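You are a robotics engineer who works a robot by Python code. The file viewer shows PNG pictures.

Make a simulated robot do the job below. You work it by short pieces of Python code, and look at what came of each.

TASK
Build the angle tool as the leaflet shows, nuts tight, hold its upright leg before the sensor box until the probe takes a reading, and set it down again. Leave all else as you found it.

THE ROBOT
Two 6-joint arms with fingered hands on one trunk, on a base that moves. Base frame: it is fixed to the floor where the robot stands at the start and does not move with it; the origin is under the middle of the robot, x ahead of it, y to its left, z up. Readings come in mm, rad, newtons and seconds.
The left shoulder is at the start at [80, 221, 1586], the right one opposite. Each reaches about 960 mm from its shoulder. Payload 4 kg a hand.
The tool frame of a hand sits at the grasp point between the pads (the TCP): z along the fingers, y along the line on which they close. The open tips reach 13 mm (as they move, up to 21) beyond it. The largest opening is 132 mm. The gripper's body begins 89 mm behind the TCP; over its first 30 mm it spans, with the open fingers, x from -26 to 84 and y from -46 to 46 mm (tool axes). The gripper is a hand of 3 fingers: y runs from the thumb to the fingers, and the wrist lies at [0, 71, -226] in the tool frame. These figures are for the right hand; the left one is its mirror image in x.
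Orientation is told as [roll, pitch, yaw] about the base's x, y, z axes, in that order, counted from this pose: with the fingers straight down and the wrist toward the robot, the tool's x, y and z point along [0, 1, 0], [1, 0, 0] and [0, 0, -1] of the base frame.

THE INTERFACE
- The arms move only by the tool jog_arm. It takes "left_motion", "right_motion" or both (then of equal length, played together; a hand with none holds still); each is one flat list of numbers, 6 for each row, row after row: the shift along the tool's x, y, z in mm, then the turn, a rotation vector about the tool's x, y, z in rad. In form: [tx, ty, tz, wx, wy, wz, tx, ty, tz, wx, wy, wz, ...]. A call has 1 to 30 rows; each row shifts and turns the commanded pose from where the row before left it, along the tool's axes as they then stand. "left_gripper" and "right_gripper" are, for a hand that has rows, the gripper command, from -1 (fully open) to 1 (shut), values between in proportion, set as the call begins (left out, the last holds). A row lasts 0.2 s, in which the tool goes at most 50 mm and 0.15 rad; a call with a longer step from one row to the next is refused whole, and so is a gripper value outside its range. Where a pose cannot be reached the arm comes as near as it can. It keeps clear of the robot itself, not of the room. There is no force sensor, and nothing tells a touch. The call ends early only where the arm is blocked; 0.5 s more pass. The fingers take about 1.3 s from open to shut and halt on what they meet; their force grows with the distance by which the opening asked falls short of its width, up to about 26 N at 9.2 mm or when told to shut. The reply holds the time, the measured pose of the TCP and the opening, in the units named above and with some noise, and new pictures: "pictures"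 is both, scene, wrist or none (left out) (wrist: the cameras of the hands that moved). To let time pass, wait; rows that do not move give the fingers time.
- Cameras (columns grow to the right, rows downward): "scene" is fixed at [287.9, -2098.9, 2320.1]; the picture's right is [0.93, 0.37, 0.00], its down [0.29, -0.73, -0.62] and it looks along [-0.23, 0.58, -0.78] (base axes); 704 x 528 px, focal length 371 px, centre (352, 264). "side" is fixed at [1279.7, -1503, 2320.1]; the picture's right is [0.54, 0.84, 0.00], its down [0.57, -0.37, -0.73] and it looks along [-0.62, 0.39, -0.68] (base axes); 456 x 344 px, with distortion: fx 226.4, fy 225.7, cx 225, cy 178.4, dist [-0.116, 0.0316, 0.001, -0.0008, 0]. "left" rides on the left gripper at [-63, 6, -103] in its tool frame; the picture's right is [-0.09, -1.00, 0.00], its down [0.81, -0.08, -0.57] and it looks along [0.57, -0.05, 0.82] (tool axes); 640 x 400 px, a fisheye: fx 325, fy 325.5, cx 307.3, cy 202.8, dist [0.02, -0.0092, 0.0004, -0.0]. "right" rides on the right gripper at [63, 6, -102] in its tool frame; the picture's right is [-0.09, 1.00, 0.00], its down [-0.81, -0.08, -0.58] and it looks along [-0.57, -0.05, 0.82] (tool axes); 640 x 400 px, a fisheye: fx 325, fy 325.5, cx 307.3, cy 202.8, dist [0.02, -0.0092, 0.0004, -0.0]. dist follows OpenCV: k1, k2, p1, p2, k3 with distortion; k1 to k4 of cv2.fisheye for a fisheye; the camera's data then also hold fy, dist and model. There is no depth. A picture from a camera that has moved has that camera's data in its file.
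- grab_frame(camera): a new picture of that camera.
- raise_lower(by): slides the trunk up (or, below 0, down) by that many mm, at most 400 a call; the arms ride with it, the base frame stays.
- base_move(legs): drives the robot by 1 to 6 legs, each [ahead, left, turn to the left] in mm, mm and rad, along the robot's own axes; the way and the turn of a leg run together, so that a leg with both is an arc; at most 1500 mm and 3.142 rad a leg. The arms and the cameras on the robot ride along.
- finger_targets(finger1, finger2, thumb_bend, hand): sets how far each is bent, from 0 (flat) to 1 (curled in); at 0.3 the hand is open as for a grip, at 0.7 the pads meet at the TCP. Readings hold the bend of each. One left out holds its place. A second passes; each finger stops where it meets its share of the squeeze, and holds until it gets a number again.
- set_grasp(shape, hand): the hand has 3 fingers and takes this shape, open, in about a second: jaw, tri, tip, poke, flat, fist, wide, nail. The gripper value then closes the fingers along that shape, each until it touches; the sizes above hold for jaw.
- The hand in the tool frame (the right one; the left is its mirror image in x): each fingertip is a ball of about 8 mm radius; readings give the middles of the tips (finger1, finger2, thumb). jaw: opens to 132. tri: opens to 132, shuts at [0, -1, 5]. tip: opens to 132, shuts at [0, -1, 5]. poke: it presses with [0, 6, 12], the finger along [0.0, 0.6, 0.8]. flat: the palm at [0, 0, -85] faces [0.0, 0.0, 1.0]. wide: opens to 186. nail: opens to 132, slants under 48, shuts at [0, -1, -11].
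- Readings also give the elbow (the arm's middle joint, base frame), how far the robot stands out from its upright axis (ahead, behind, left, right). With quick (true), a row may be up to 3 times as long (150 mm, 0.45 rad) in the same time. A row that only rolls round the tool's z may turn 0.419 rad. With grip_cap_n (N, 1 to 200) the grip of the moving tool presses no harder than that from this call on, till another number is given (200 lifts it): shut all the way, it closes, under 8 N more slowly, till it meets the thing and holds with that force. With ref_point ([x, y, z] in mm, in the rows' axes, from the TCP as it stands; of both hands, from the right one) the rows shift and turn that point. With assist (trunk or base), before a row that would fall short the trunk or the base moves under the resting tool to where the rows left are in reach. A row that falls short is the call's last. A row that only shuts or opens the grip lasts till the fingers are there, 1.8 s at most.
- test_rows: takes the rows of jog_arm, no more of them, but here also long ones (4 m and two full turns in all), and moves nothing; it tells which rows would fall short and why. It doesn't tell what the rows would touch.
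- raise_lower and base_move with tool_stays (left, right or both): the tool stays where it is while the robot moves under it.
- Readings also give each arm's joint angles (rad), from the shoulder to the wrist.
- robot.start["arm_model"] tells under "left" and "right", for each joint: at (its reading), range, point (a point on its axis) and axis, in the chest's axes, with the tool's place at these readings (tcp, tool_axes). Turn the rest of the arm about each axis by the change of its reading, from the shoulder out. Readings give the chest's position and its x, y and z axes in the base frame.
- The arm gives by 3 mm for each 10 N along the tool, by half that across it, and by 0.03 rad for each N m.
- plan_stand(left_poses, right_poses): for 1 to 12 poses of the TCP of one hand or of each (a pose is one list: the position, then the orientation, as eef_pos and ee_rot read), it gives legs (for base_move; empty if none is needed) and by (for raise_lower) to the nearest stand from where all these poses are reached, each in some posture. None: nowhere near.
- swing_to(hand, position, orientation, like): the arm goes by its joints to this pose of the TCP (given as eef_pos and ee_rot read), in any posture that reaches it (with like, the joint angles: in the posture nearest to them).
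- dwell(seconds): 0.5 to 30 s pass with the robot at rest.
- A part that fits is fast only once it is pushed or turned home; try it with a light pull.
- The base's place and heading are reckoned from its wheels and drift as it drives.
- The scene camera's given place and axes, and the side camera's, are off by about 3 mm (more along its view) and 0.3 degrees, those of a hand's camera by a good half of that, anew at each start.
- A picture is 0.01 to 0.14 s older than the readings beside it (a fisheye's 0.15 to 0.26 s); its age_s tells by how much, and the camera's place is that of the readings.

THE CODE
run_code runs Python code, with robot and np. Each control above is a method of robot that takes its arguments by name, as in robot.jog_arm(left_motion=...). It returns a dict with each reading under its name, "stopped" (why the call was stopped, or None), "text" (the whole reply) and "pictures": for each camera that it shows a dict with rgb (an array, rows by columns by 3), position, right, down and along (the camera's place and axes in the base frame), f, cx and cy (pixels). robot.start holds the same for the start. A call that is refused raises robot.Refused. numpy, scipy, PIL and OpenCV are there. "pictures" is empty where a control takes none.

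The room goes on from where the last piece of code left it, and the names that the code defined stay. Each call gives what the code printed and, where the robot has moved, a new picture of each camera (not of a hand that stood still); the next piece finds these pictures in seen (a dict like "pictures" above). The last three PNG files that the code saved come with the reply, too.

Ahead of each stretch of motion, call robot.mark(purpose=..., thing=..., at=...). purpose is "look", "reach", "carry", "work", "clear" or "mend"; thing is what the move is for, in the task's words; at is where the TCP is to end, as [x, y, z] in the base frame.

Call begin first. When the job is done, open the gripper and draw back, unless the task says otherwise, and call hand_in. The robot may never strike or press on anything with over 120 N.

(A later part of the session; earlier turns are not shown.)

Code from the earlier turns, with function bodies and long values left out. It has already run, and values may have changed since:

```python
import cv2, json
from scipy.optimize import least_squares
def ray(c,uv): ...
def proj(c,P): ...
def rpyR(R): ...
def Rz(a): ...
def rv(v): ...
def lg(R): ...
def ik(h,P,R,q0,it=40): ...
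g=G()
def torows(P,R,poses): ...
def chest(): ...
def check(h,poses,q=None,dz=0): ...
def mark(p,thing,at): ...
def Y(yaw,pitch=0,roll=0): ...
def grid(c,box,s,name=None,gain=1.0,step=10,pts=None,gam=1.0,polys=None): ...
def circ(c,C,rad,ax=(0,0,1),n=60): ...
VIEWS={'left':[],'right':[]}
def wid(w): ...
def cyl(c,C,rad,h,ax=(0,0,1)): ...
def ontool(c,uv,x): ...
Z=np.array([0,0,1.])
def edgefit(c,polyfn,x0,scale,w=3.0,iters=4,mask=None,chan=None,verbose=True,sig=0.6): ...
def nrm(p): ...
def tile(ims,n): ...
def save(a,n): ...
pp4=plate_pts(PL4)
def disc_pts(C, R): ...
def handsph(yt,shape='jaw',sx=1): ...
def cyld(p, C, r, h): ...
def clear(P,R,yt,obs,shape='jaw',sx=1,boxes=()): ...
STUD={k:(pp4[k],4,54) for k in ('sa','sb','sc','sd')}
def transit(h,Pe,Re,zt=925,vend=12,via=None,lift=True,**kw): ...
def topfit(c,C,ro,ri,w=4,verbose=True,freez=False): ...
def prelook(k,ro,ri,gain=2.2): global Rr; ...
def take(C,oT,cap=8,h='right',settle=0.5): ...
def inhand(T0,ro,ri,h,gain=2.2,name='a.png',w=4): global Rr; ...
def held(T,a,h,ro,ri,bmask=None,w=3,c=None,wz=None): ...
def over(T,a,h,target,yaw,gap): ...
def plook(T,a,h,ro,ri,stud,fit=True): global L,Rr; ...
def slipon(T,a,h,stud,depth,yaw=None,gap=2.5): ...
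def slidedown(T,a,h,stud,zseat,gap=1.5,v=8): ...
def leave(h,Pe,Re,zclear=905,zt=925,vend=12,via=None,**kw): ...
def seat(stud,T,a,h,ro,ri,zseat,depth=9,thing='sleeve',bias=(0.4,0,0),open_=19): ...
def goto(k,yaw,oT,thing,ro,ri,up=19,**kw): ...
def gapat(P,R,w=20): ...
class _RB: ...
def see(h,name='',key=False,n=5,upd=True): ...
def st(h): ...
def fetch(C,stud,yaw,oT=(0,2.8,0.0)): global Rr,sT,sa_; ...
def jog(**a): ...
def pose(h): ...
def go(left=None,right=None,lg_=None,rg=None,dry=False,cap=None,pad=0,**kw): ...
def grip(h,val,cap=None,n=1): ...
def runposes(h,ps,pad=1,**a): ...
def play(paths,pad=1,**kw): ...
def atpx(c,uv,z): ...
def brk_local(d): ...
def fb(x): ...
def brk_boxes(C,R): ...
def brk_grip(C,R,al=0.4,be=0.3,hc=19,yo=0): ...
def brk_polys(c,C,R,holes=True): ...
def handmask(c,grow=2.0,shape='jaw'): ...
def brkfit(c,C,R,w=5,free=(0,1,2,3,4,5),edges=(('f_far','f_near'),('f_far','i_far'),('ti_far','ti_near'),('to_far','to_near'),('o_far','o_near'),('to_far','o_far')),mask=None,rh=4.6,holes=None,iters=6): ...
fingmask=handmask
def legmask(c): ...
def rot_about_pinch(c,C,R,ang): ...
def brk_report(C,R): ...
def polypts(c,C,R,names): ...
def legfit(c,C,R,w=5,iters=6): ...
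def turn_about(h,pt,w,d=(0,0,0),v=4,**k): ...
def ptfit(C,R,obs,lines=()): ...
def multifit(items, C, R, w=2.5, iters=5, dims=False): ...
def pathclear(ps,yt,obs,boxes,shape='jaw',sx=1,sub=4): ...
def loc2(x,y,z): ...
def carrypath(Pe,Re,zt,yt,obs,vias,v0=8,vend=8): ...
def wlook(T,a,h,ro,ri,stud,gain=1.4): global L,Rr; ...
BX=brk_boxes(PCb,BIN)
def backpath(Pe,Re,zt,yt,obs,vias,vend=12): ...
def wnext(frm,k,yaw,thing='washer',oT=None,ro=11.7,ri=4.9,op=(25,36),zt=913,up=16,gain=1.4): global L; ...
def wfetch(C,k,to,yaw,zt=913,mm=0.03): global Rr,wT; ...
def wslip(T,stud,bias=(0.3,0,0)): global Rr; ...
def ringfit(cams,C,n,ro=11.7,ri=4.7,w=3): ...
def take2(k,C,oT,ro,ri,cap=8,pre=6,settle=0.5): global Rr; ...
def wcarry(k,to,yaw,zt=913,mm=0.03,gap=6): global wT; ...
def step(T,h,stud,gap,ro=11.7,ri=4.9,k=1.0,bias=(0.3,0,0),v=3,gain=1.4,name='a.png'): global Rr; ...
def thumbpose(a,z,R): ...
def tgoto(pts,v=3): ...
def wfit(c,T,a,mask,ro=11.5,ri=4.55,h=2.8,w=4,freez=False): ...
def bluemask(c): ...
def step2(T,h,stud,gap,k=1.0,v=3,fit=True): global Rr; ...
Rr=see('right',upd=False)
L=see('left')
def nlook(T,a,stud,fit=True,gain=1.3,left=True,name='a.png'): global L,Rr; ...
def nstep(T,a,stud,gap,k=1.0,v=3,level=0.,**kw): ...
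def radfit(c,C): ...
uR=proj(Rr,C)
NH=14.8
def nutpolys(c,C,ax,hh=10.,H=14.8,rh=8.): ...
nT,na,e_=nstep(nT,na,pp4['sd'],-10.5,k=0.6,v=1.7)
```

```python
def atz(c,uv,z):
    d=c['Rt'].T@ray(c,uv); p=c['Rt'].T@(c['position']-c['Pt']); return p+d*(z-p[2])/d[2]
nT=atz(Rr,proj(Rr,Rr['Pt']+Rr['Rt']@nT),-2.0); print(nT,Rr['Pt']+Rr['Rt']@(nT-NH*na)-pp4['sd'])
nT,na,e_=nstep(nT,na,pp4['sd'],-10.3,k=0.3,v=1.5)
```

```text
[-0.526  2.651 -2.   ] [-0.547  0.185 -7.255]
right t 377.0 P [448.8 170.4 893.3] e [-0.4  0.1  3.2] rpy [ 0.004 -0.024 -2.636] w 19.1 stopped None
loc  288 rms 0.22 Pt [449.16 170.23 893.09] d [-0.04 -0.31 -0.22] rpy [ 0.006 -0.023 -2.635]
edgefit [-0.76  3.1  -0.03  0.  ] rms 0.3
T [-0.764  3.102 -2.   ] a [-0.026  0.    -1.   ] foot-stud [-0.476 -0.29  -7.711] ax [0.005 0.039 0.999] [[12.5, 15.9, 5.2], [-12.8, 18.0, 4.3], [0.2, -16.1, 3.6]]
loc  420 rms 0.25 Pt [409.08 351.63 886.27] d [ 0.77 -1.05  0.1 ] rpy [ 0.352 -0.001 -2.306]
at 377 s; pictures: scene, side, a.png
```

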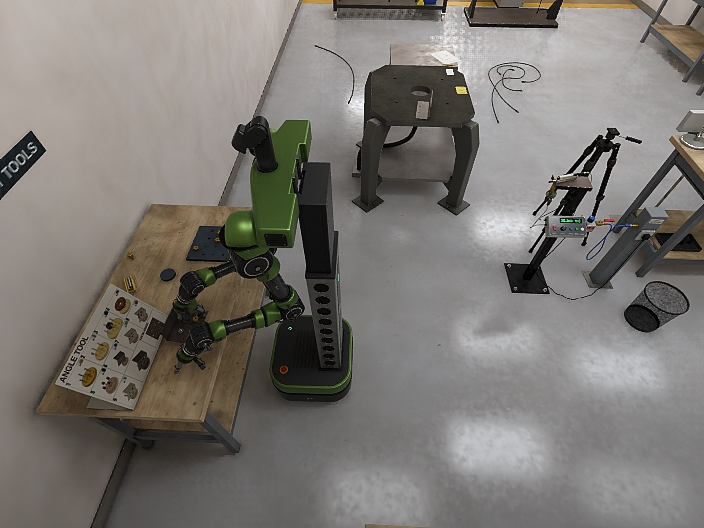

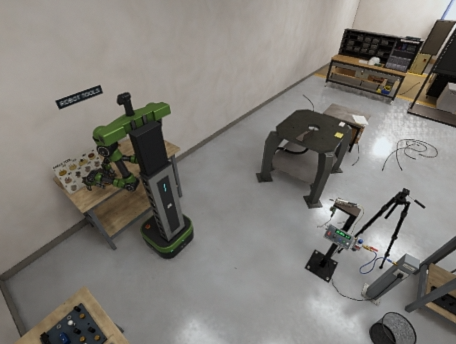

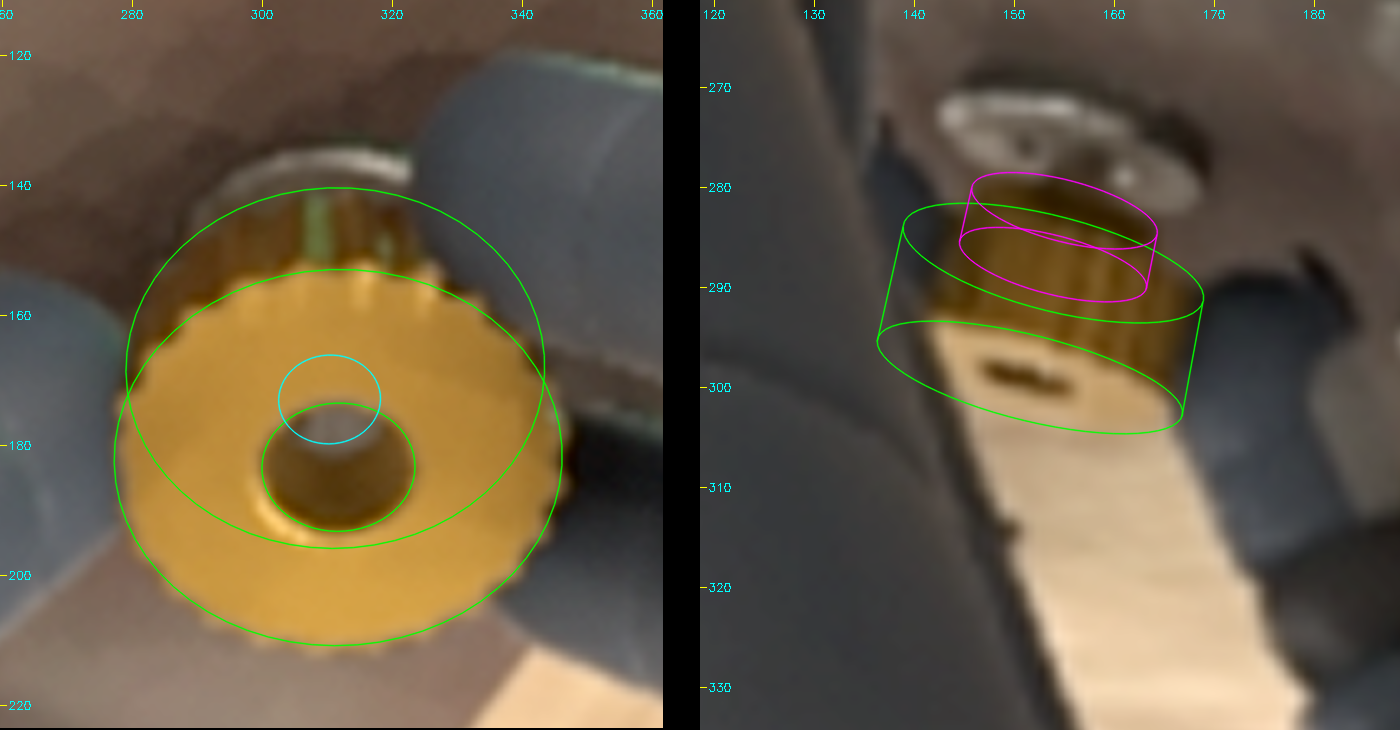

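```python
def nutz(L,stud,z0,w=2.5):
    # height of a nut's top from the left camera: near edge of the top face + hole
    def pf(x):
        C=np.r_[stud[:2]+x[1]*np.array([0.91,0.41]),x[0]]; pl=[circ(L,C,12.7),circ(L,C,4.3)]; return np.vstack(pl),np.vstack([nrm(p) for p in pl])
    hm=fingmask(L,grow=3); p,_=pf([z0,0]); cen=p[:60].mean(0); near=np.r_[(p[:60,1]-cen[1]<0.27*(p[:60,0]-cen[0])-1)&(abs(p[:60,0]-cen[0])<10),np.ones(60)]
    return edgefit(L,pf,[z0,0],1.,w=w,iters=5,mask=lambda q:near*(1-hm[q[:,1].astype(int),q[:,0].astype(int)]))
z0=nutz(L,pp4['sd'],895.6); print(z0)
def screwrows(P,R,pt,dyaw,dz,wmax=0.145):
    n=int(np.ceil(abs(dyaw)/wmax+0.6)); t=np.linspace(0,1,n+1)[1:]
    u=np.r_[0.6,np.ones(n-2),0.6] if n>2 else np.ones(n); t=np.cumsum(u)/u.sum()
    if abs(dyaw)*u.max()/u.sum()>0.149: return screwrows(P,R,pt,dyaw,dz,wmax*0.95)
    return [(pt+Rz(dyaw*s)@(P-pt)+[0,0,dz*s],Rz(dyaw*s)@R) for s in t]
P,R=pose('right'); pt=np.r_[(P+R@nT)[:2],P[2]]
ps=screwrows(P,R,pt,-1.5,0.); print(check('right',ps),gapat(*ps[-1]))
mark('work','nut',ps[-1][0])
jog(right_motion=[round(float(x),5) for x in torows(P,R,ps+[ps[-1]]).ravel()],right_gripper=1,grip_cap_n=12); st('right')
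nT,na,e_=nlook(nT,na,pp4['sd']); print(nutz(L,pp4['sd'],895))
```

```text
edgefit [895.13  -0.63] rms 0.06
[895.13   -0.634]
{'margin': np.float64(0.08), 'err': np.float64(0.0), 'dq': np.float64(0.16), 'q': array([-0.93,  0.5 ,  0.  ,  1.24, -0.67, -1.92, -1.41])} (np.float64(0.08), (70, 5, 6))
right t 379.8 P [446.6 165.7 892.9] e [-0.6 -0.8  2.7] rpy [ 0.007 -0.028  2.151] w 18.9 stopped None
loc  354 rms 0.33 Pt [447.58 166.02 892.4 ] d [ 1.04 -0.1  -0.93] rpy [ 0.007 -0.026  2.159]
edgefit [-0.51  3.64 -0.01  0.06] rms 0.38
T [-0.514  3.635 -2.   ] a [-0.005  0.056 -0.998] foot-stud [-0.392 -0.319 -8.381] ax [-0.007  0.032  0.999] [[12.5, 15.9, 5.2], [-12.1, 19.5, 3.0], [-0.4, -15.9, 3.3]]
loc  420 rms 0.26 Pt [409.16 351.95 886.11] d [ 0.94 -0.77 -0.16] rpy [ 0.352 -0.001 -2.305]
edgefit [896.6   -3.02] rms 0.06
[896.596  -3.017]
at 380 s; pictures: scene, right, side, a.png
```

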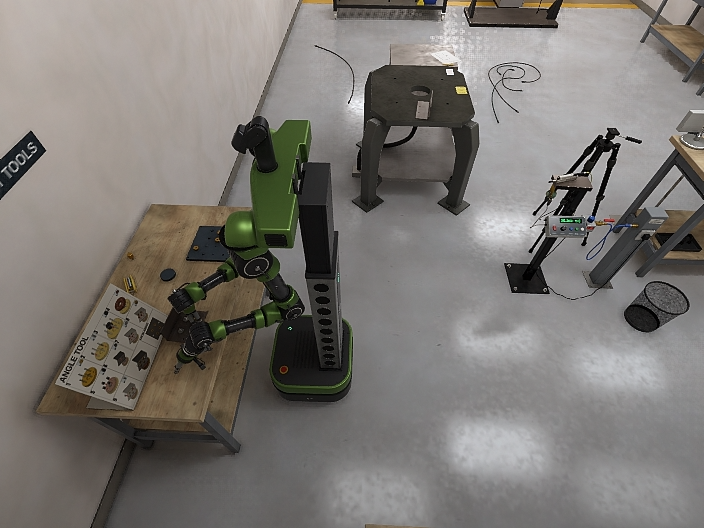

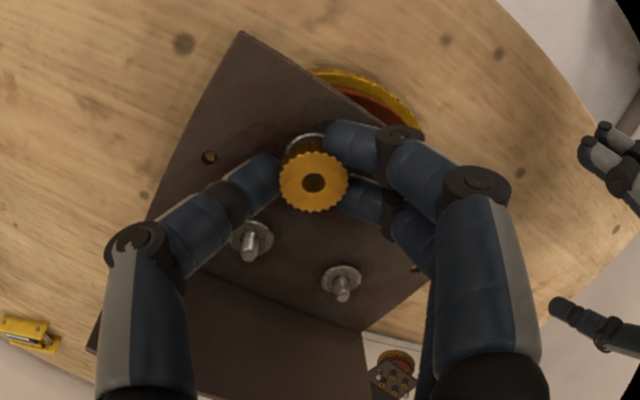

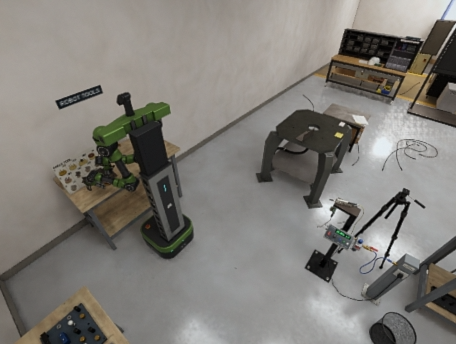

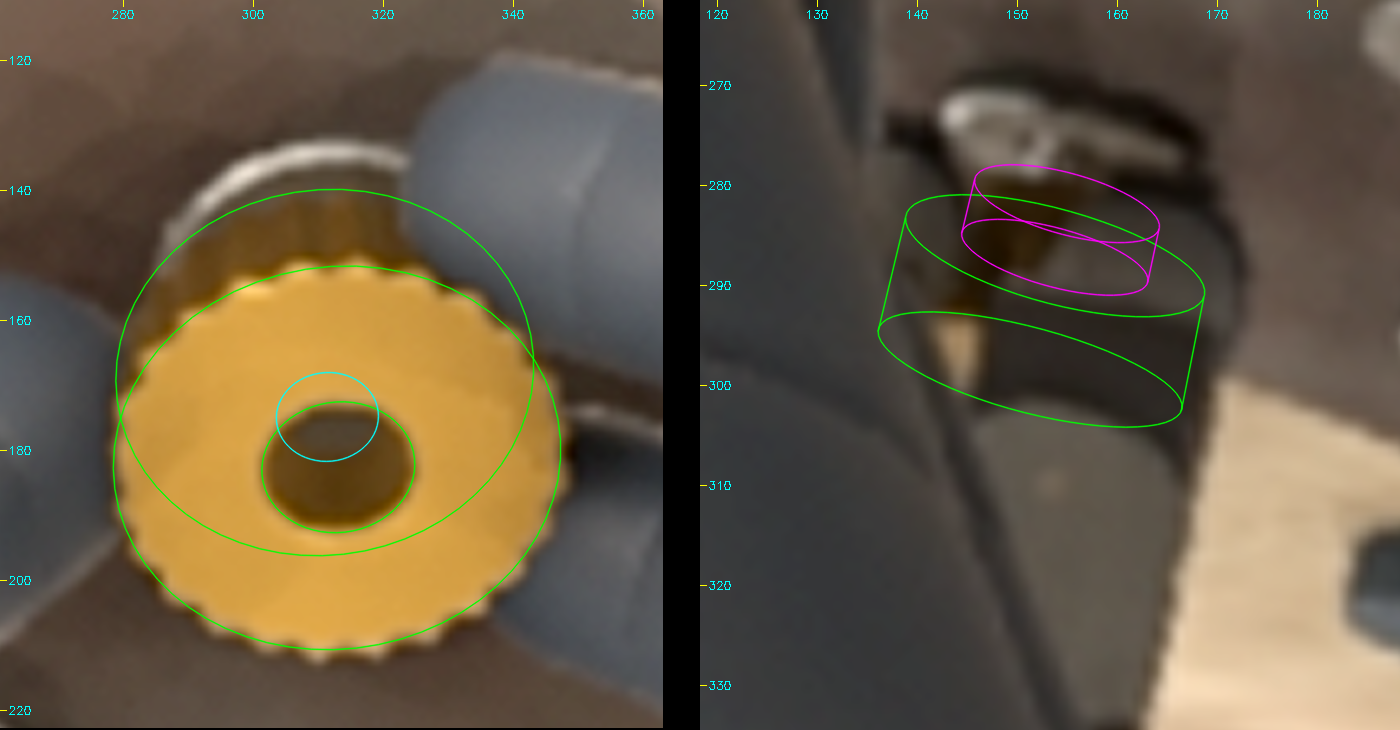

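```python
def nutpose(stud,yaw,ztop,o=(0,2.0,0)): return np.r_[stud[:2],ztop]-Y(yaw)@np.array(o,float),Y(yaw)
def swing(P,R,stud,yaw1,ztop,e=np.zeros(3),wmax=0.147,o=(0,2.0,0)):
    y0=rpyR(R)[2]; y0+=2*np.pi*round((g.yaw-y0)/2/np.pi); dy=yaw1-y0
    n=max(2,int(np.ceil(abs(dy)/wmax))); out=[]
    Pa,Ra=nutpose(stud,y0,ztop,o); dP=P-(Pa-e); dR=lg(R@Ra.T)
    for t in np.linspace(0,1,n+1)[1:]:
        Pq,Rq=nutpose(stud,y0+dy*t,ztop,o); f=max(0,1-t*n/3.); out.append((Pq-e+dP*f,rv(dR*(1-t))@Rq))
    g.yaw=yaw1; return out
def rowsof(P,R,ps): return [round(float(x),5) for x in torows(P,R,ps).ravel()]
g.yaw=2.15
grip('right',wid(36),cap=12,n=1)
P,R=pose('right'); ps=swing(P,R,pp4['sd'],3.65,894.0)
jog(right_motion=rowsof(P,R,ps+[ps[-1]])); st('right')
Rr=see('right'); L=see('left'); z1=nutz(L,pp4['sd'],894.7); print(z0,z1)
C=topfit(Rr,np.r_[pp4['sd'][:2],z1[0]],12.6,4.3,w=4); print(C-pp4['sd'],Rr['Rt'].T@(C-Rr['Pt']))
u=proj(L,pp4['sd']); grid(L,(u[0]-35,u[1]-30,u[0]+35,u[1]+30),12,'a.png',1.3,gam=0.8,polys=nutpolys(L,np.r_[pp4['sd'][:2],z1[0]],Z));
```

```text
right t 381.1 P [448.1 165.9 891.7] e [ 0.9 -0.6  1.5] rpy [ 0.006 -0.028  2.147] w 35.9 stopped None
[[12.2, 27.5, 5.4], [-12.6, 27.2, 4.7], [0.1, -25.8, 4.6]]
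right t 383.9 P [448.8 170.2 894.4] e [0.6 0.1 0.4] rpy [-0.     0.003 -2.631] w 35.8 stopped None
loc  320 rms 0.28 Pt [449.78 170.16 894.97] d [ 0.82 -0.43  0.33] rpy [ 0.001  0.002 -2.635]
   err vs cmd [1.51 0.05 0.97] [-0.    -0.002 -0.002]
loc  420 rms 0.24 Pt [409.5  351.68 886.14] d [ 0.9  -1.02 -0.01] rpy [ 0.351 -0.001 -2.306]
edgefit [894.74  -0.59] rms 0.05
[895.13   -0.634] [894.737  -0.588]
edgefit [446.13 169.55] rms 0.19
[-0.387  0.41   6.656] [-1.233  3.483  0.224]
at 384 s; pictures: scene, right, side, a.png
```

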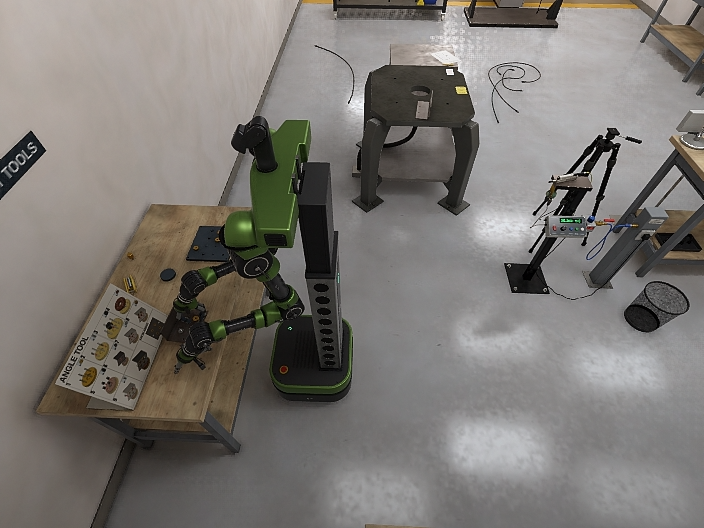

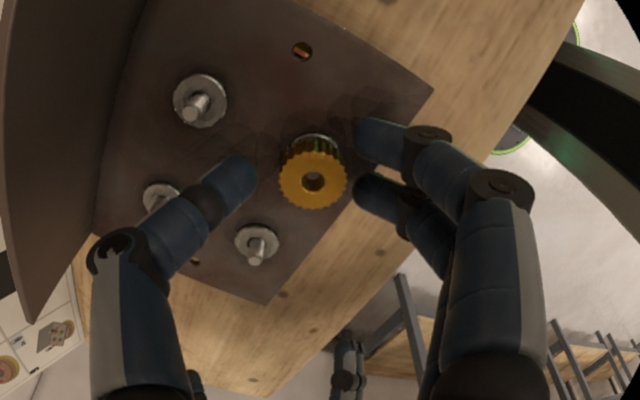

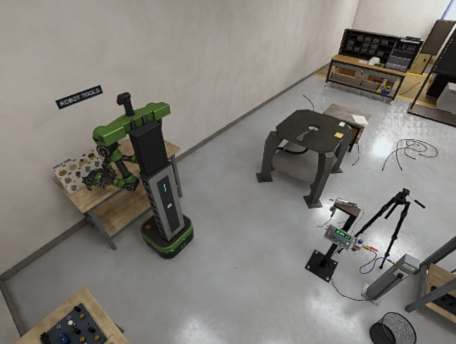

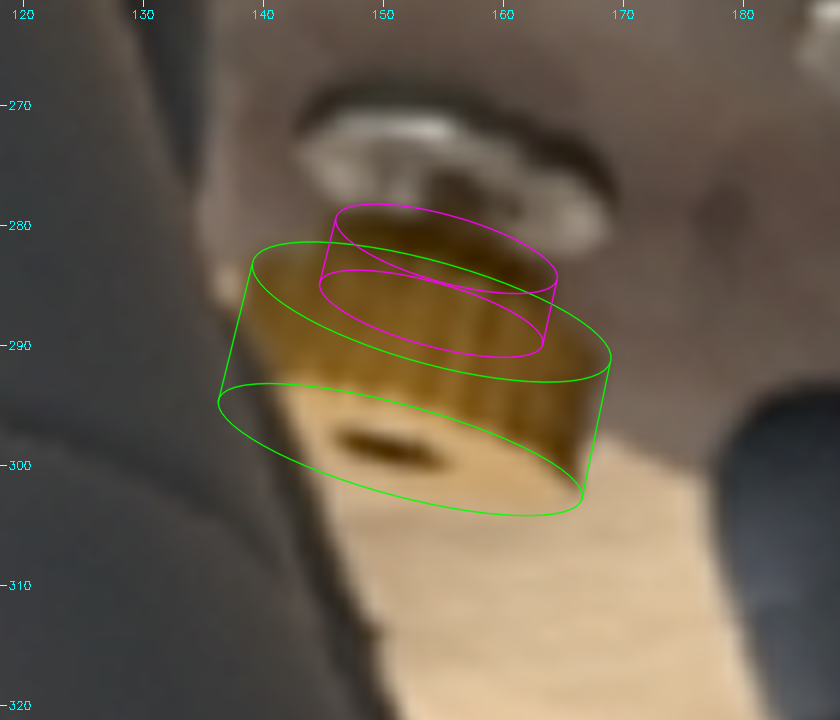

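```python
def spinloop(w=27,dl=2.5,U=12.5,nt=5,nf=5,u0=0.):
    yf=w/2+7.85; yth=-(w/2+9.1); Dt=21.35-dl; Df=20.35-dl
    a=np.linspace(np.arcsin((u0+U)/Dt),np.arcsin((u0-U)/Dt),nt+1); T=[(Dt*np.sin(p),yth+Dt*np.cos(p)) for p in a]
    F=[(u,yf-np.sqrt(Df**2-(abs(u)-12)**2)) for u in np.linspace(u0-U,u0+U,nf+1)]
    return np.array(T+F)
def spin(stud,yaw,ztop,cycles,dzc=-0.9,w=27,e=np.zeros(3),R=None,dry=False,end=(0,2.0),**k):
    lp=spinloop(w,**k); R1=Y(yaw) if R is None else R; P,R0=pose('right'); n=len(lp)
    uv=[(lp[0,0]*0.6,-1.0)]+[lp[i%n] for i in range(int(round(cycles*n)))]; uv+=[(uv[-1][0]*0.5,0.5*(end[1])),end,end]
    ps=[(np.r_[stud[:2],ztop+dzc*min(i/n,cycles)]-R1@np.array([u,v,0])-e,R1) for i,(u,v) in enumerate(uv)]
    if dry: return ps
    rows=torows(P,R0,ps)
    for i in range(0,len(rows),30):
        jog(right_motion=[round(float(x),5) for x in rows[i:i+30].ravel()],right_gripper=wid(w),grip_cap_n=8)
        if g.r['stopped']: break
    st('right'); return ps
print(spinloop().round(1))
sd_=pp4['sd']+[-0.3,0.2,0]
ps=spin(sd_,3.65,894.4,2,dry=True); print(len(ps),check('right',ps),min(pathclear(ps,21.4,{k:o for k,o in STUD.items() if k!='sd'},BX)))
mark('work','nut',ps[-1][0])
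ps=spin(sd_,3.65,894.4,2,e=np.array([0.3,0,0.3]))
Rr=see('right'); L=see('left'); z2=nutz(L,pp4['sd'],893,w=4); print(z0,z1,z2)
C=topfit(Rr,np.r_[pp4['sd'][:2],z2[0]],12.6,4.3,w=4); print(C-pp4['sd'],Rr['Rt'].T@(C-Rr['Pt']),Rr['tips'].tolist())
grid(L,(118,240,275,325),7,'a.png',1.3,gam=0.8,polys=nutpolys(L,np.r_[pp4['sd'][:2],z2[0]],Z)+[circ(L,pp4[k],3) for k in STUD]);
```

```text
[[ 12.5  -8.5]
 [  7.9  -5.5]
 [  2.7  -3.9]
 [ -2.7  -3.9]
 [ -7.9  -5.5]
 [-12.5  -8.5]
 [-12.5   3.5]
 [ -7.5   4.1]
 [ -2.5   6.2]
 [  2.5   6.2]
 [  7.5   4.1]
 [ 12.5   3.5]]
28 {'margin': np.float64(0.19), 'err': np.float64(0.0), 'dq': np.float64(0.04), 'q': array([-0.86,  0.26,  0.  ,  1.6 , -0.24, -1.21, -2.78])} (6.4, 'flat')
right t 389.8 P [446.2 169.8 893.1] e [-1.5 -0.6  0.8] rpy [-0.007 -0.003 -2.631] w 27.3 stopped None
loc  267 rms 0.25 Pt [445.8  170.85 891.52] d [-0.11  0.72 -2.18] rpy [-0.004 -0.004 -2.631]
   err vs cmd [-1.87  0.54 -0.78] [0.002 0.005 0.002]
loc  420 rms 0.25 Pt [409.43 351.75 886.11] d [ 0.77 -0.83 -0.02] rpy [ 0.351 -0.002 -2.306]
edgefit [893.81  -4.03] rms 0.14
[895.13   -0.634] [894.737  -0.588] [893.809  -4.03 ]
edgefit [445.8  169.69] rms 0.18
[-0.715  0.545  5.728] [ 1.011  0.576 -2.292] [[11.8, 21.9, 4.8], [-11.4, 21.9, 5.0], [-0.5, -21.2, 3.4]]
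at 390 s; pictures: scene, right, side, a.png
```

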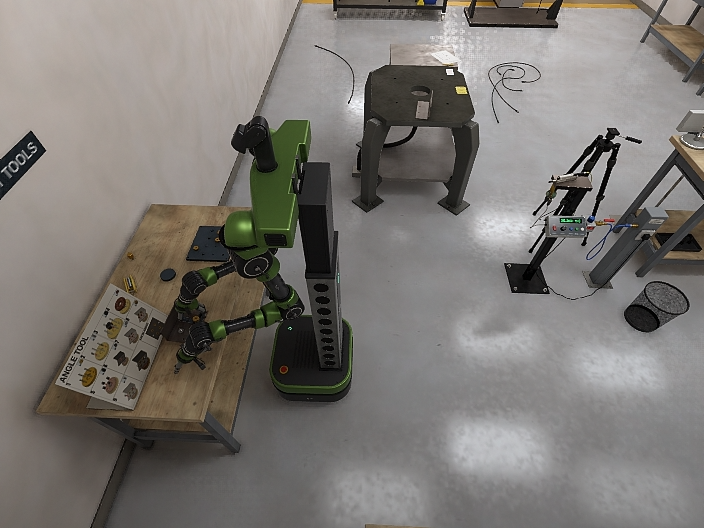

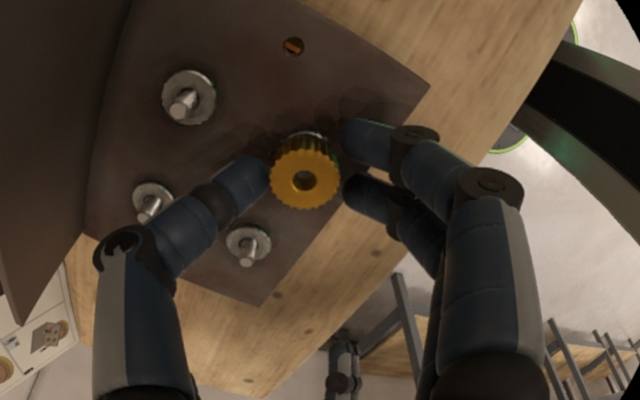

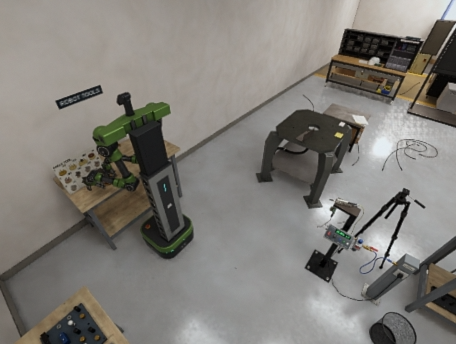

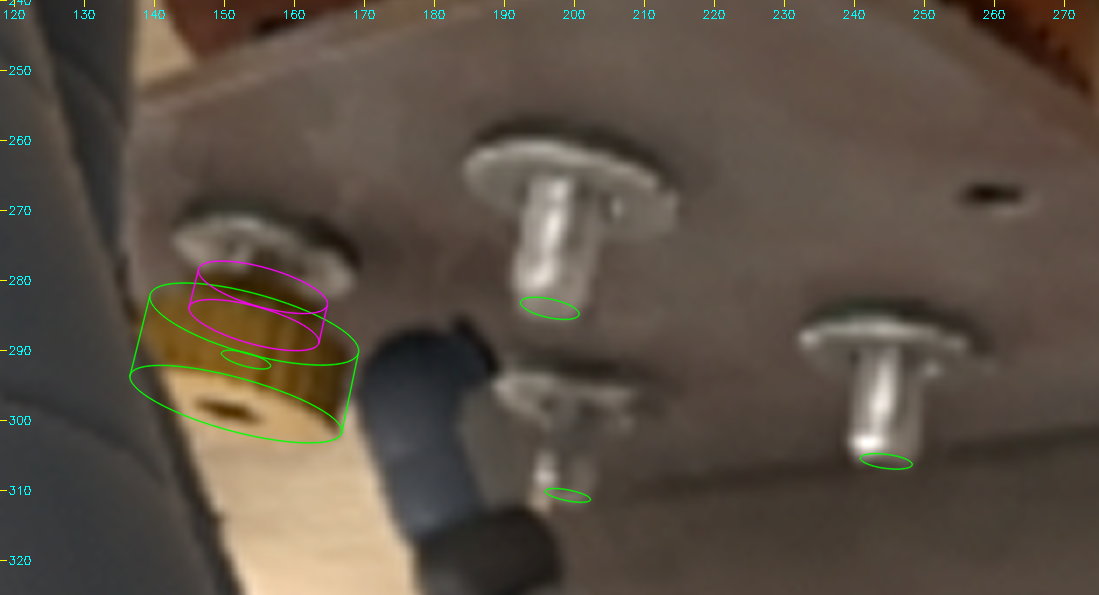

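```python
from scipy.ndimage import map_coordinates
def unwrap(c,C,rr=np.arange(4.8,14.3,0.25),n=360):
    a=np.arange(n)*2*np.pi/n; P_=C+np.stack([np.outer(rr,np.cos(a)),np.outer(rr,np.sin(a)),np.zeros((len(rr),n))],-1)
    uv=proj(c,P_.reshape(-1,3)).reshape(len(rr),n,2); im=c['rgb'].astype(np.float32)
    return np.stack([map_coordinates(im[...,k],[uv[...,1],uv[...,0]],order=1) for k in range(3)],-1)
ims=[]
for v in VIEWS['right'][-4:]:
    C=topfit(v,np.r_[pp4['sd'][:2],894.8],12.6,4.3,w=4,verbose=False); U=unwrap(v,C)
    e=U[(np.arange(4.8,14.3,0.25)>12.4)&(np.arange(4.8,14.3,0.25)<13.2)][...,0].mean(0); F=np.fft.rfft(e-e.mean()); k=np.argmax(abs(F[15:40]))+15
    print(v['t'],C-pp4['sd'],k,np.angle(F[k]).round(2),abs(F[k]).round())
    G=U[...,0]; m=np.median(G[2:26]); ims.append(np.clip((G-m)*10+128,0,255))
save(cv2.resize(np.vstack(ims),None,fx=3.5,fy=5,interpolation=cv2.INTER_CUBIC).clip(0,255).astype(np.uint8),'a.png')
save(tile([grid(v,(130,265,175,310),9,gain=1.3) for v in (VIEWS['left'][-4],VIEWS['left'][-2],VIEWS['left'][-1])],3),'b.png')
```

```text
377.0 [-0.536  0.496  6.719] 24 -1.18 2150.0
379.8 [-0.616  0.086  6.719] 24 2.69 3359.0
383.9 [-0.371  0.377  6.719] 24 2.88 2244.0
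389.8 [-0.482  0.001  6.719] 24 0.1 2247.0
at 390 s; pictures: a.png, b.png
```

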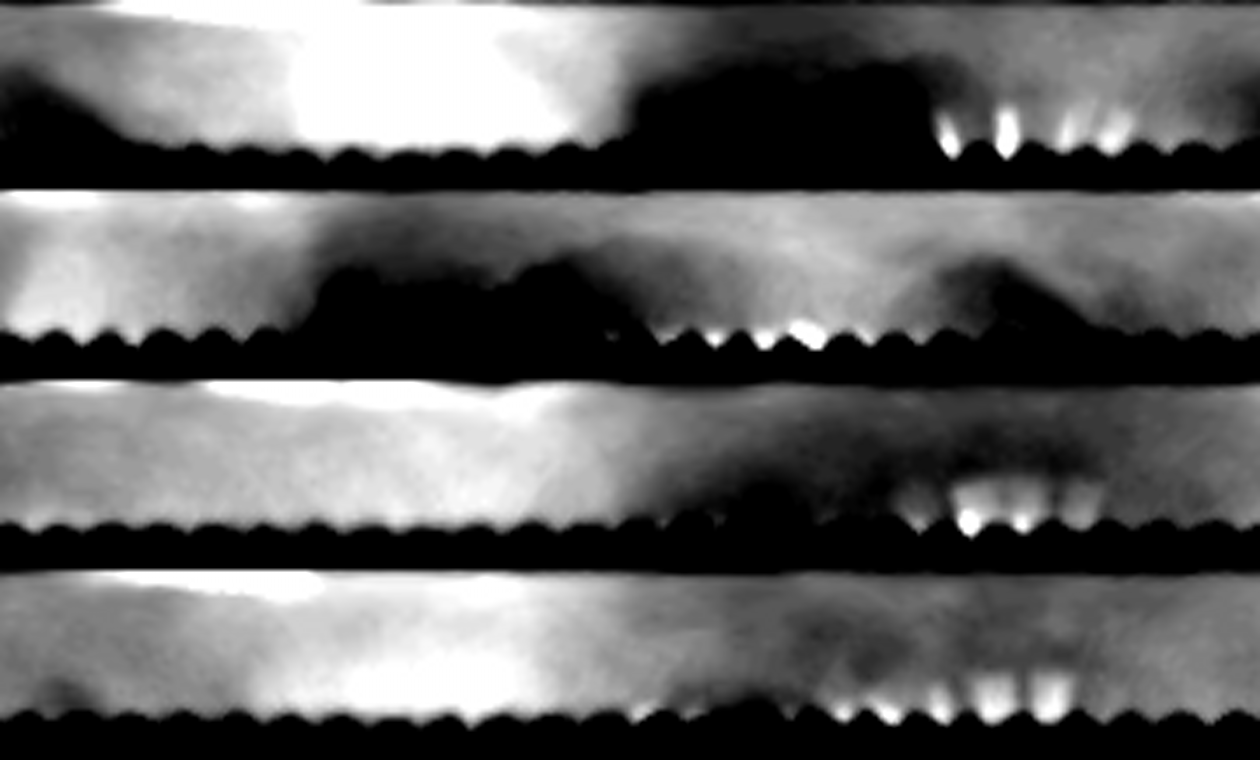

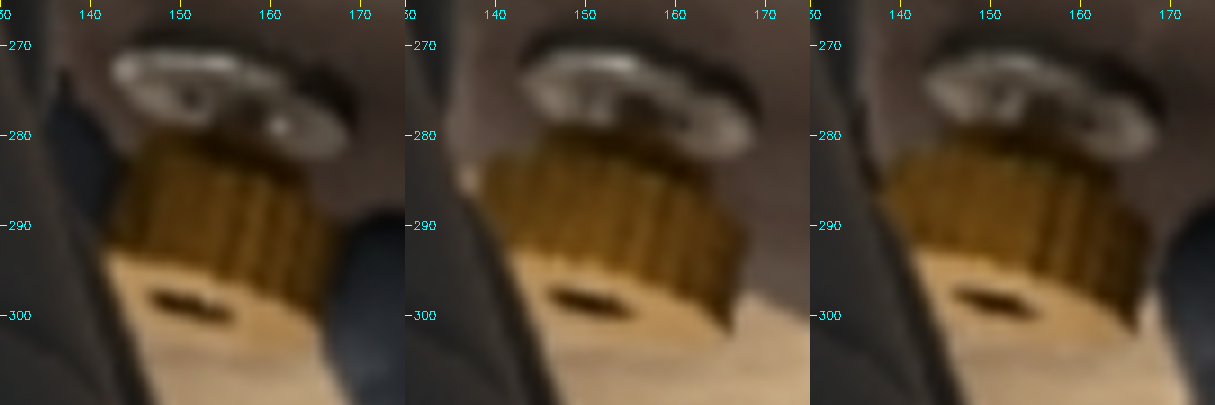

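```python
def shift(a,b,box,s=4):
    x0,y0,x1,y1=box; f=lambda v:cv2.GaussianBlur(np.log(v['rgb'].astype(np.float32).mean(2)+8),(0,0),0.7)
    A,B=f(a),f(b); yy,xx=np.mgrid[y0:y1,x0:x1].astype(float); t=A[y0:y1,x0:x1].ravel(); t=(t-t.mean())/t.std()
    def r(d): q=map_coordinates(B,[yy+d[1],xx+d[0]],order=3).ravel(); return (q-q.mean())/q.std()-t
    best=min(((np.sum(r((0,dy))**2),dy) for dy in np.arange(-7,2.1,1.)))[1]
    return least_squares(r,[0.01,best+0.01],diff_step=None).x
Ls=[VIEWS['left'][i] for i in (-5,-4,-2,-1)]
for v in Ls[1:]+[Ls[0]]:
    print(v['t'],'nut',shift(Ls[1],v,(145,290,160,303)).round(2),'washer',shift(Ls[1],v,(144,267,168,275)).round(2),'corner',shift(Ls[1],v,(205,218,245,240)).round(2),'pinhole',shift(Ls[1],v,(252,262,270,273)).round(2))
```

```text
377.0 nut [ 0. -0.] washer [ 0. -0.] corner [ 0. -0.] pinhole [0. 0.]
383.9 nut [-0.49 -0.5 ] washer [-0.05  0.31] corner [-0.48  0.04] pinhole [-0.6  -0.04]
389.8 nut [-0.16 -0.42] washer [-0.19  0.43] corner [-0.25  0.04] pinhole [-0.6   0.07]
375.9 nut [-0.3   0.11] washer [-0.78  0.04] corner [-0.31  0.35] pinhole [-0.63  0.15]
at 390 s; pictures: none, as the robot has not moved
```

```python
def stroke(stud,y0,y1,ztop,dz=-0.6,cap=12,back=None,w=34,zb=None):
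    # close, turn clockwise from y0 to y1, open, swing back
    P,R=pose('right'); Pq,Rq=nutpose(stud,y0,ztop)
    ps=[(Pq,Rq)]; jog(right_motion=rowsof(P,R,ps+ps),right_gripper=1,grip_cap_n=cap)
    P,R=pose('right'); ps=screwrows(P,R,np.r_[stud[:2],P[2]],y1-y0,dz); assert check('right',ps)['margin']>0.02
    jog(right_motion=rowsof(P,R,ps)); st('right'); print(g.r['right_fingertips']); g.yaw=y1
    if back is not None:
        P,R=pose('right'); ps=[(P,R)]+swing(P,R,stud,back,zb if zb is not None else ztop+dz)
        jog(right_motion=rowsof(P,R,ps),right_gripper=wid(w)); st('right')
def nmeas(k,z,ref=None,name='a.png'):
    global Rr,L
    Rr=see('right'); L=see('left'); C=topfit(Rr,np.r_[pp4[k][:2],z],12.6,4.3,w=4,verbose=False); U=unwrap(Rr,C); rr=np.arange(4.8,14.3,0.25)
    e=U[(rr>12.4)&(rr<13.2)][...,0].mean(0); print('C',C-pp4[k],'tool',Rr['Rt'].T@(C-Rr['Pt']),'knurl',np.angle(np.fft.rfft(e)[24]).round(2),Rr['tips'].tolist())
    if ref is not None: print('nut',shift(ref,L,(145,290,160,303)).round(2),'corner',shift(ref,L,(205,218,245,240)).round(2),'pinhole',shift(ref,L,(252,262,270,273)).round(2))
    grid(L,(118,240,275,325),7,name,1.3,gam=0.8,polys=nutpolys(L,np.r_[pp4[k][:2],z],Z)+[circ(L,pp4[k_],3) for k_ in STUD]); return C
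Lref=Ls[1]
stroke(sd_,3.65,2.15,894.6,dz=-0.5,back=3.65,zb=894.4)
nmeas('sd',894.2,Lref)
```

```text
right t 393.5 P [447.3 166.3 893.3] e [-0.  -1.4 -0.8] rpy [ 0.001 -0.003  2.155] w 17.8 stopped None
[[11.7, 16.2, 4.3], [-12.1, 17.7, 5.8], [-0.4, -15.4, 3.2]]
right t 397.3 P [449.2 168.9 894.8] e [ 1.2 -1.4  0.4] rpy [-0.003  0.001 -2.633] w 35.4 stopped None
loc  318 rms 0.30 Pt [450.97 169.69 894.48] d [ 2.08  0.6  -0.61] rpy [-0.002  0.002 -2.638]
   err vs cmd [ 3.   -0.63  0.08] [ 0.002 -0.001 -0.004]
loc  420 rms 0.24 Pt [409.45 351.65 886.13] d [ 0.85 -1.04  0.08] rpy [ 0.352 -0.001 -2.306]
C [ 0.768 -0.176  6.119] tool [-1.146  3.575  0.279] knurl -1.53 [[12.1, 24.9, 4.3], [-11.8, 25.9, 4.5], [0.5, -26.1, 4.3]]
nut [ 0.3  -0.44] corner [-0.97  0.23] pinhole [-0.72  0.09]
at 397 s; pictures: scene, right, side, a.png
```

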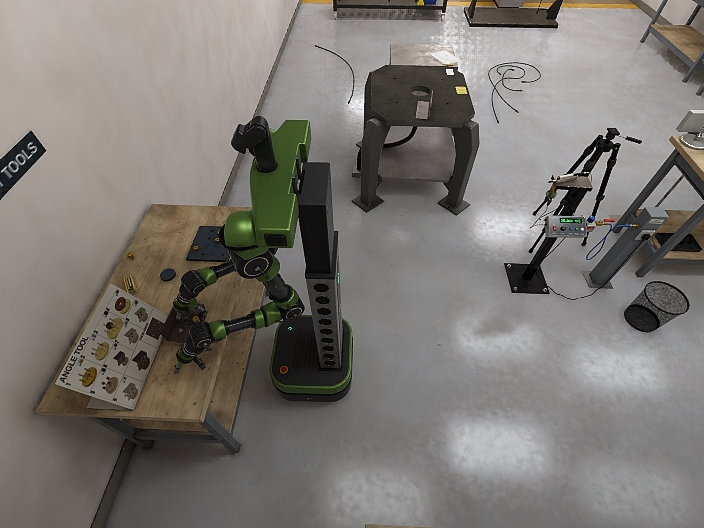

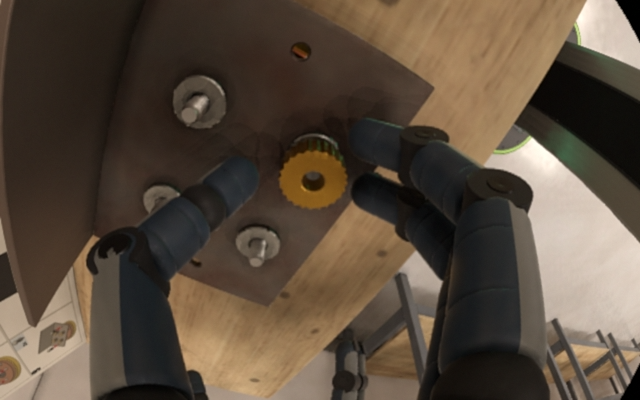

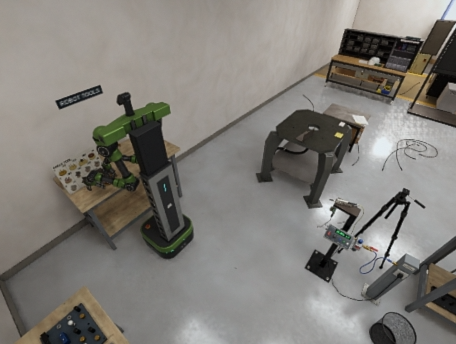

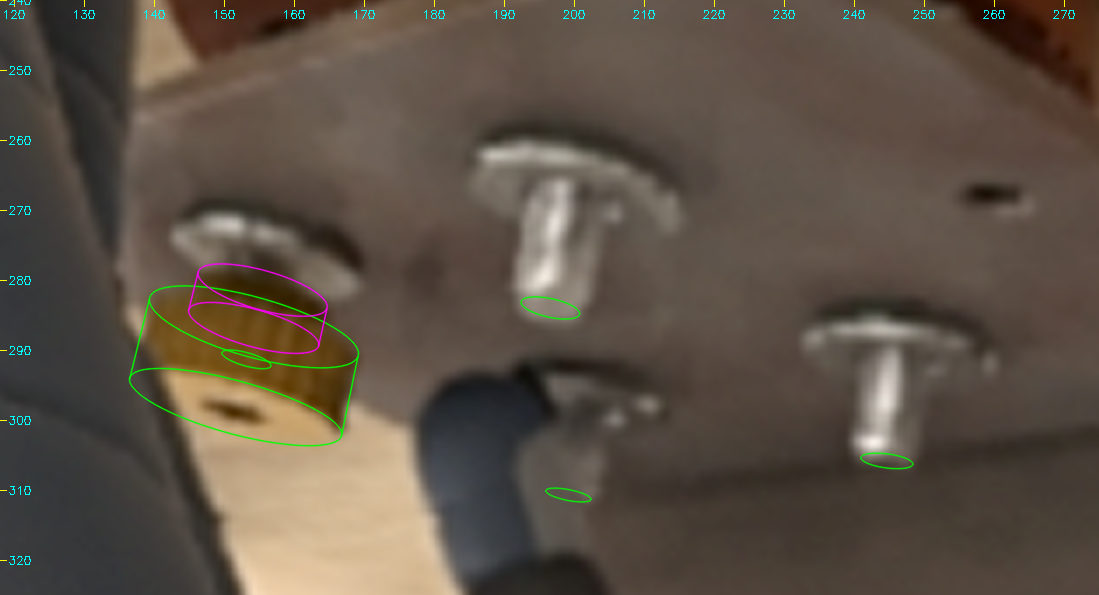

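```python
def tipfit(c,p,w=3):
    return topfit(c,p,3.05,0,w=w,verbose=False)
for v in VIEWS['right'][-3:]:
    print(v['t'],[(k,(tipfit(v,pp4[k])-pp4[k])[:2].round(2).tolist()) for k in ('sa','sc')],(topfit(v,np.r_[pp4['sd'][:2],894.6],12.6,4.3,w=4,verbose=False)-pp4['sd'])[:2].round(2))
ims=[]
for v in (VIEWS['right'][-3],VIEWS['right'][-1]):
    pl=[]
    for k in ('sa','sb','sc'): pl+=[circ(v,pp4[k],3.0)]
    pl+=[circ(v,np.r_[pp4['sd'][:2],894.6],12.6),circ(v,np.r_[pp4['sd'][:2],884.6],12.6),(circ(v,pp4['sd'],3),(0,255,255))]
    ims.append(grid(v,(170,70,360,270),3.8,gain=1.6,step=20,polys=pl))
save(tile(ims,2),'a.png')
save(tile([grid(v,(275,125,355,215),8,gain=1.9,gam=0.8) for v in (VIEWS['right'][-3],VIEWS['right'][-1])],2),'b.png')
```

```text
383.9 [('sa', [-0.24, 0.54]), ('sc', [-0.26, 0.38])] [-0.42  0.48]
389.8 [('sa', [-0.36, 0.3]), ('sc', [-0.42, 0.23])] [-0.53  0.11]
397.3 [('sa', [0.36, 0.08]), ('sc', [0.97, 0.26])] [ 0.87 -0.39]
at 397 s; pictures: a.png, b.png
```

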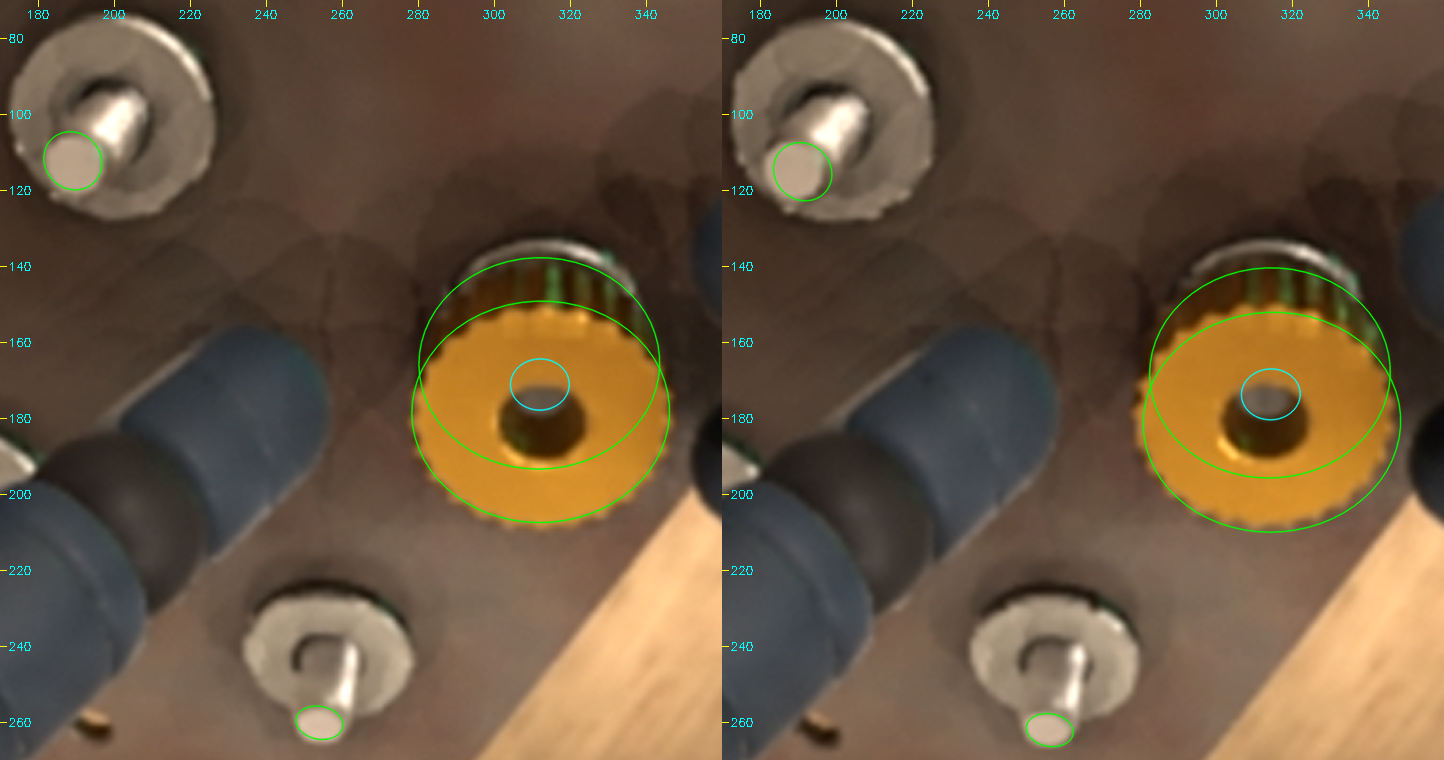

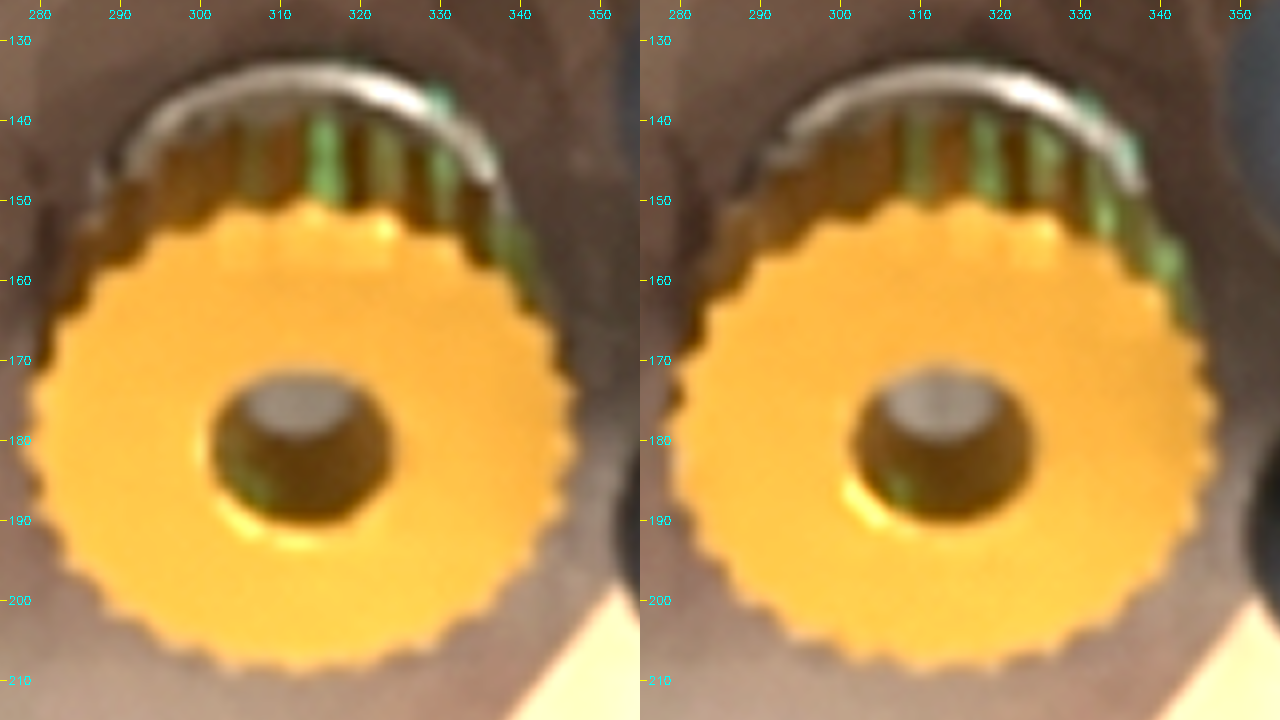

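```python
def tipdepth(c,stud,z0,show=False):
    # nut top height above the stud tip, from the tip's far edge seen in the bore
    C=topfit(c,np.r_[stud[:2],z0],12.6,4.3,w=4,verbose=False); u=proj(c,C); d=C-c['position']; d[2]=0; d/=np.linalg.norm(d); l=np.array([-d[1],d[0],0])
    im=cv2.GaussianBlur(c['rgb'].astype(np.float32),(0,0),0.5); G=im[...,2]/(im[...,0]+10)
    dep=np.arange(-3,11,0.05); sc_=[]
    for D in dep:
        a=np.linspace(-0.7,0.7,15); f=lambda r:proj(c,C+[0,0,-D]+r*(np.outer(np.cos(a),d)+np.outer(np.sin(a),l)))
        p,q=f(2.7),f(3.4); sc_.append((map_coordinates(G,[p[:,1],p[:,0]],order=1)-map_coordinates(G,[q[:,1],q[:,0]],order=1)).mean())
    sc_=np.array(sc_); k=sc_.argmax(); w=np.clip(sc_-0.6*sc_[k],0,None); return round(float((w*dep).sum()/w.sum()),2),round(float(sc_[k]),2)
for v in VIEWS['right'][-6:]: print(v['t'],tipdepth(v,pp4['sd'],894.6))
```

```text
375.9 (6.66, 0.26)
377.0 (6.53, 0.24)
379.8 (6.86, 0.14)
383.9 (6.2, 0.28)
389.8 (6.24, 0.21)
397.3 (5.63, 0.29)
at 397 s; pictures: none, as the robot has not moved
```

```python
print(g.r['left_joint angles'],g.r['right_joint angles'])
def yscan(P,q0,ys,dz=0,sh=(0,0),E=np.eye(3),o=(0,2,0),h='right',Rw=np.eye(3)):
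    c,Rc=chest(); c=c+[sh[0],sh[1],dz]; q=np.array(q0,float); out=[]
    for y in ys:
        R=Y(y)@E; q2,e,m=ik(h,Rc.T@(P-R@np.array(o,float)-c),Rc.T@R,q); ok=e<1e-3 and q2[3]>0.05
        out.append((y,min(m,q2[3]-0.2) if ok else -9,q2.copy()))
        if ok: q=q2
        else: q[6]+=0.2
    return out
ys=np.arange(3.8,-2.5,-0.2); q0=np.array(g.r['right_joint angles'])
print('        ',' '.join('%4.1f'%y for y in ys))
for k in ('sd','sa','sc','sb'):
  for dz in (0,40,70,100):
    o=yscan(np.r_[pp4[k][:2],892.],q0,ys,dz); print(k,'%4d'%dz,' ',' '.join('%4d'%round(m*100) if m>-8 else '   X' for _,m,_ in o))
```

```text
[0.543, -0.323, 0.0, 2.175, 0.073, -1.087, -2.724] [-0.86, 0.253, 0.0, 1.623, -0.236, -1.213, -2.786]
          3.8  3.6  3.4  3.2  3.0  2.8  2.6  2.4  2.2  2.0  1.8  1.6  1.4  1.2  1.0  0.8  0.6  0.4  0.2 -0.0 -0.2 -0.4 -0.6 -0.8 -1.0 -1.2 -1.4 -1.6 -1.8 -2.0 -2.2 -2.4
sd    0      4   27   49   64   54   43   32   21   10    0   -9  -17  -23  -28  -31  -32  -31  -27  -22  -16   -8    2   12   23   34   45   55   65   46   24    1  -23
sd   40      6   31   54   73   63   52   41   30   19   10    1   -6  -11  -15  -18  -18  -17  -15  -11   -5    2   11   21   31   42   54   65   72   51   27    2  -23
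sd   70      7   34   58   80   70   59   48   37   27   18   10    4   -1   -4   -6   -6   -5   -4   -1    4   11   19   28   38   49   60   72   77   55   30    4  -24
sd  100      9   37   62   85   78   66   55   44   35   26   20   15   13   13   13    7   14   13   13   16   21   27   36   46   56   68   79   82   59   33    5  -25
sa    0     12   35   57   67   57   47   36   26   16    8    1   -5   -8  -10  -11  -11  -11   -9   -6   -1    5   14   23   33   44   54   64   63   42   19   -5  -30
sa   40     14   39   63   77   66   56   45   35   27   19   14   12    X    X    X    X    X    X   13   13   18   24   33   42   53   63   74   69   46   21   -5  -31
sa   70     16   43   67   84   74   63   53   44   36   31    X    X    X    X    X    X    X    X    X    X   25   34   41   50   60   71   81   73   50   24   -4  -33
sa  100     19   47   72   81   74   65   55   41   19    X    X    X    X    X    X    X    X    X    X    X    X    1    X   51   62   72   79   79   54   27   -3  -34
sc    0     -4   20   43   64   62   52   41   30   20   10    2   -6  -11  -15  -18  -19  -19  -17  -14   -9   -3    5   14   24   35   45   56   66   55   33   10  -14
sc   40     -3   23   47   69   71   61   50   39   29   20   13    7    3    1    2    3    3    1    2    4    9   16   24   33   44   54   65   75   60   37   12  -14
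sc   70     -2   25   51   74   79   68   57   47   37   29   23   20    X    X    X    X    X    X    X   15   21   25   32   41   51   61   72   83   65   40   14  -14
sc  100     -1   28   55   79   86   76   65   55   47   34    X    X    X    X    X    X    X    X    X    X    X   21   41   50   59   69   80   88   70   44   16  -14
sb    0      4   29   52   73   66   56   46   36   28   21   17    X    X    X    X    X    X    X    X    X   17   21   28   36   46   56   66   73   51   28    4  -22
sb   40      6   32   57   79   76   66   56   47   36    X    X    X    X    X    X    X    X    X    X    X    X    1    X   47   56   66   76   79   56   32    5  -22
sb   70      7   36   62   77   70   61   48   31    X    X    X    X    X    X    X    X    X    X    X    X    X    X    X   32   49   61   70   77   61   35    7  -23
sb  100      9   40   67   64   55   43   23    X    X    X    X    X    X    X    X    X    X    X    X    X    X    X    X    X   23   43   55   64   67   39    9  -24
at 397 s; pictures: none, as the robot has not moved
```

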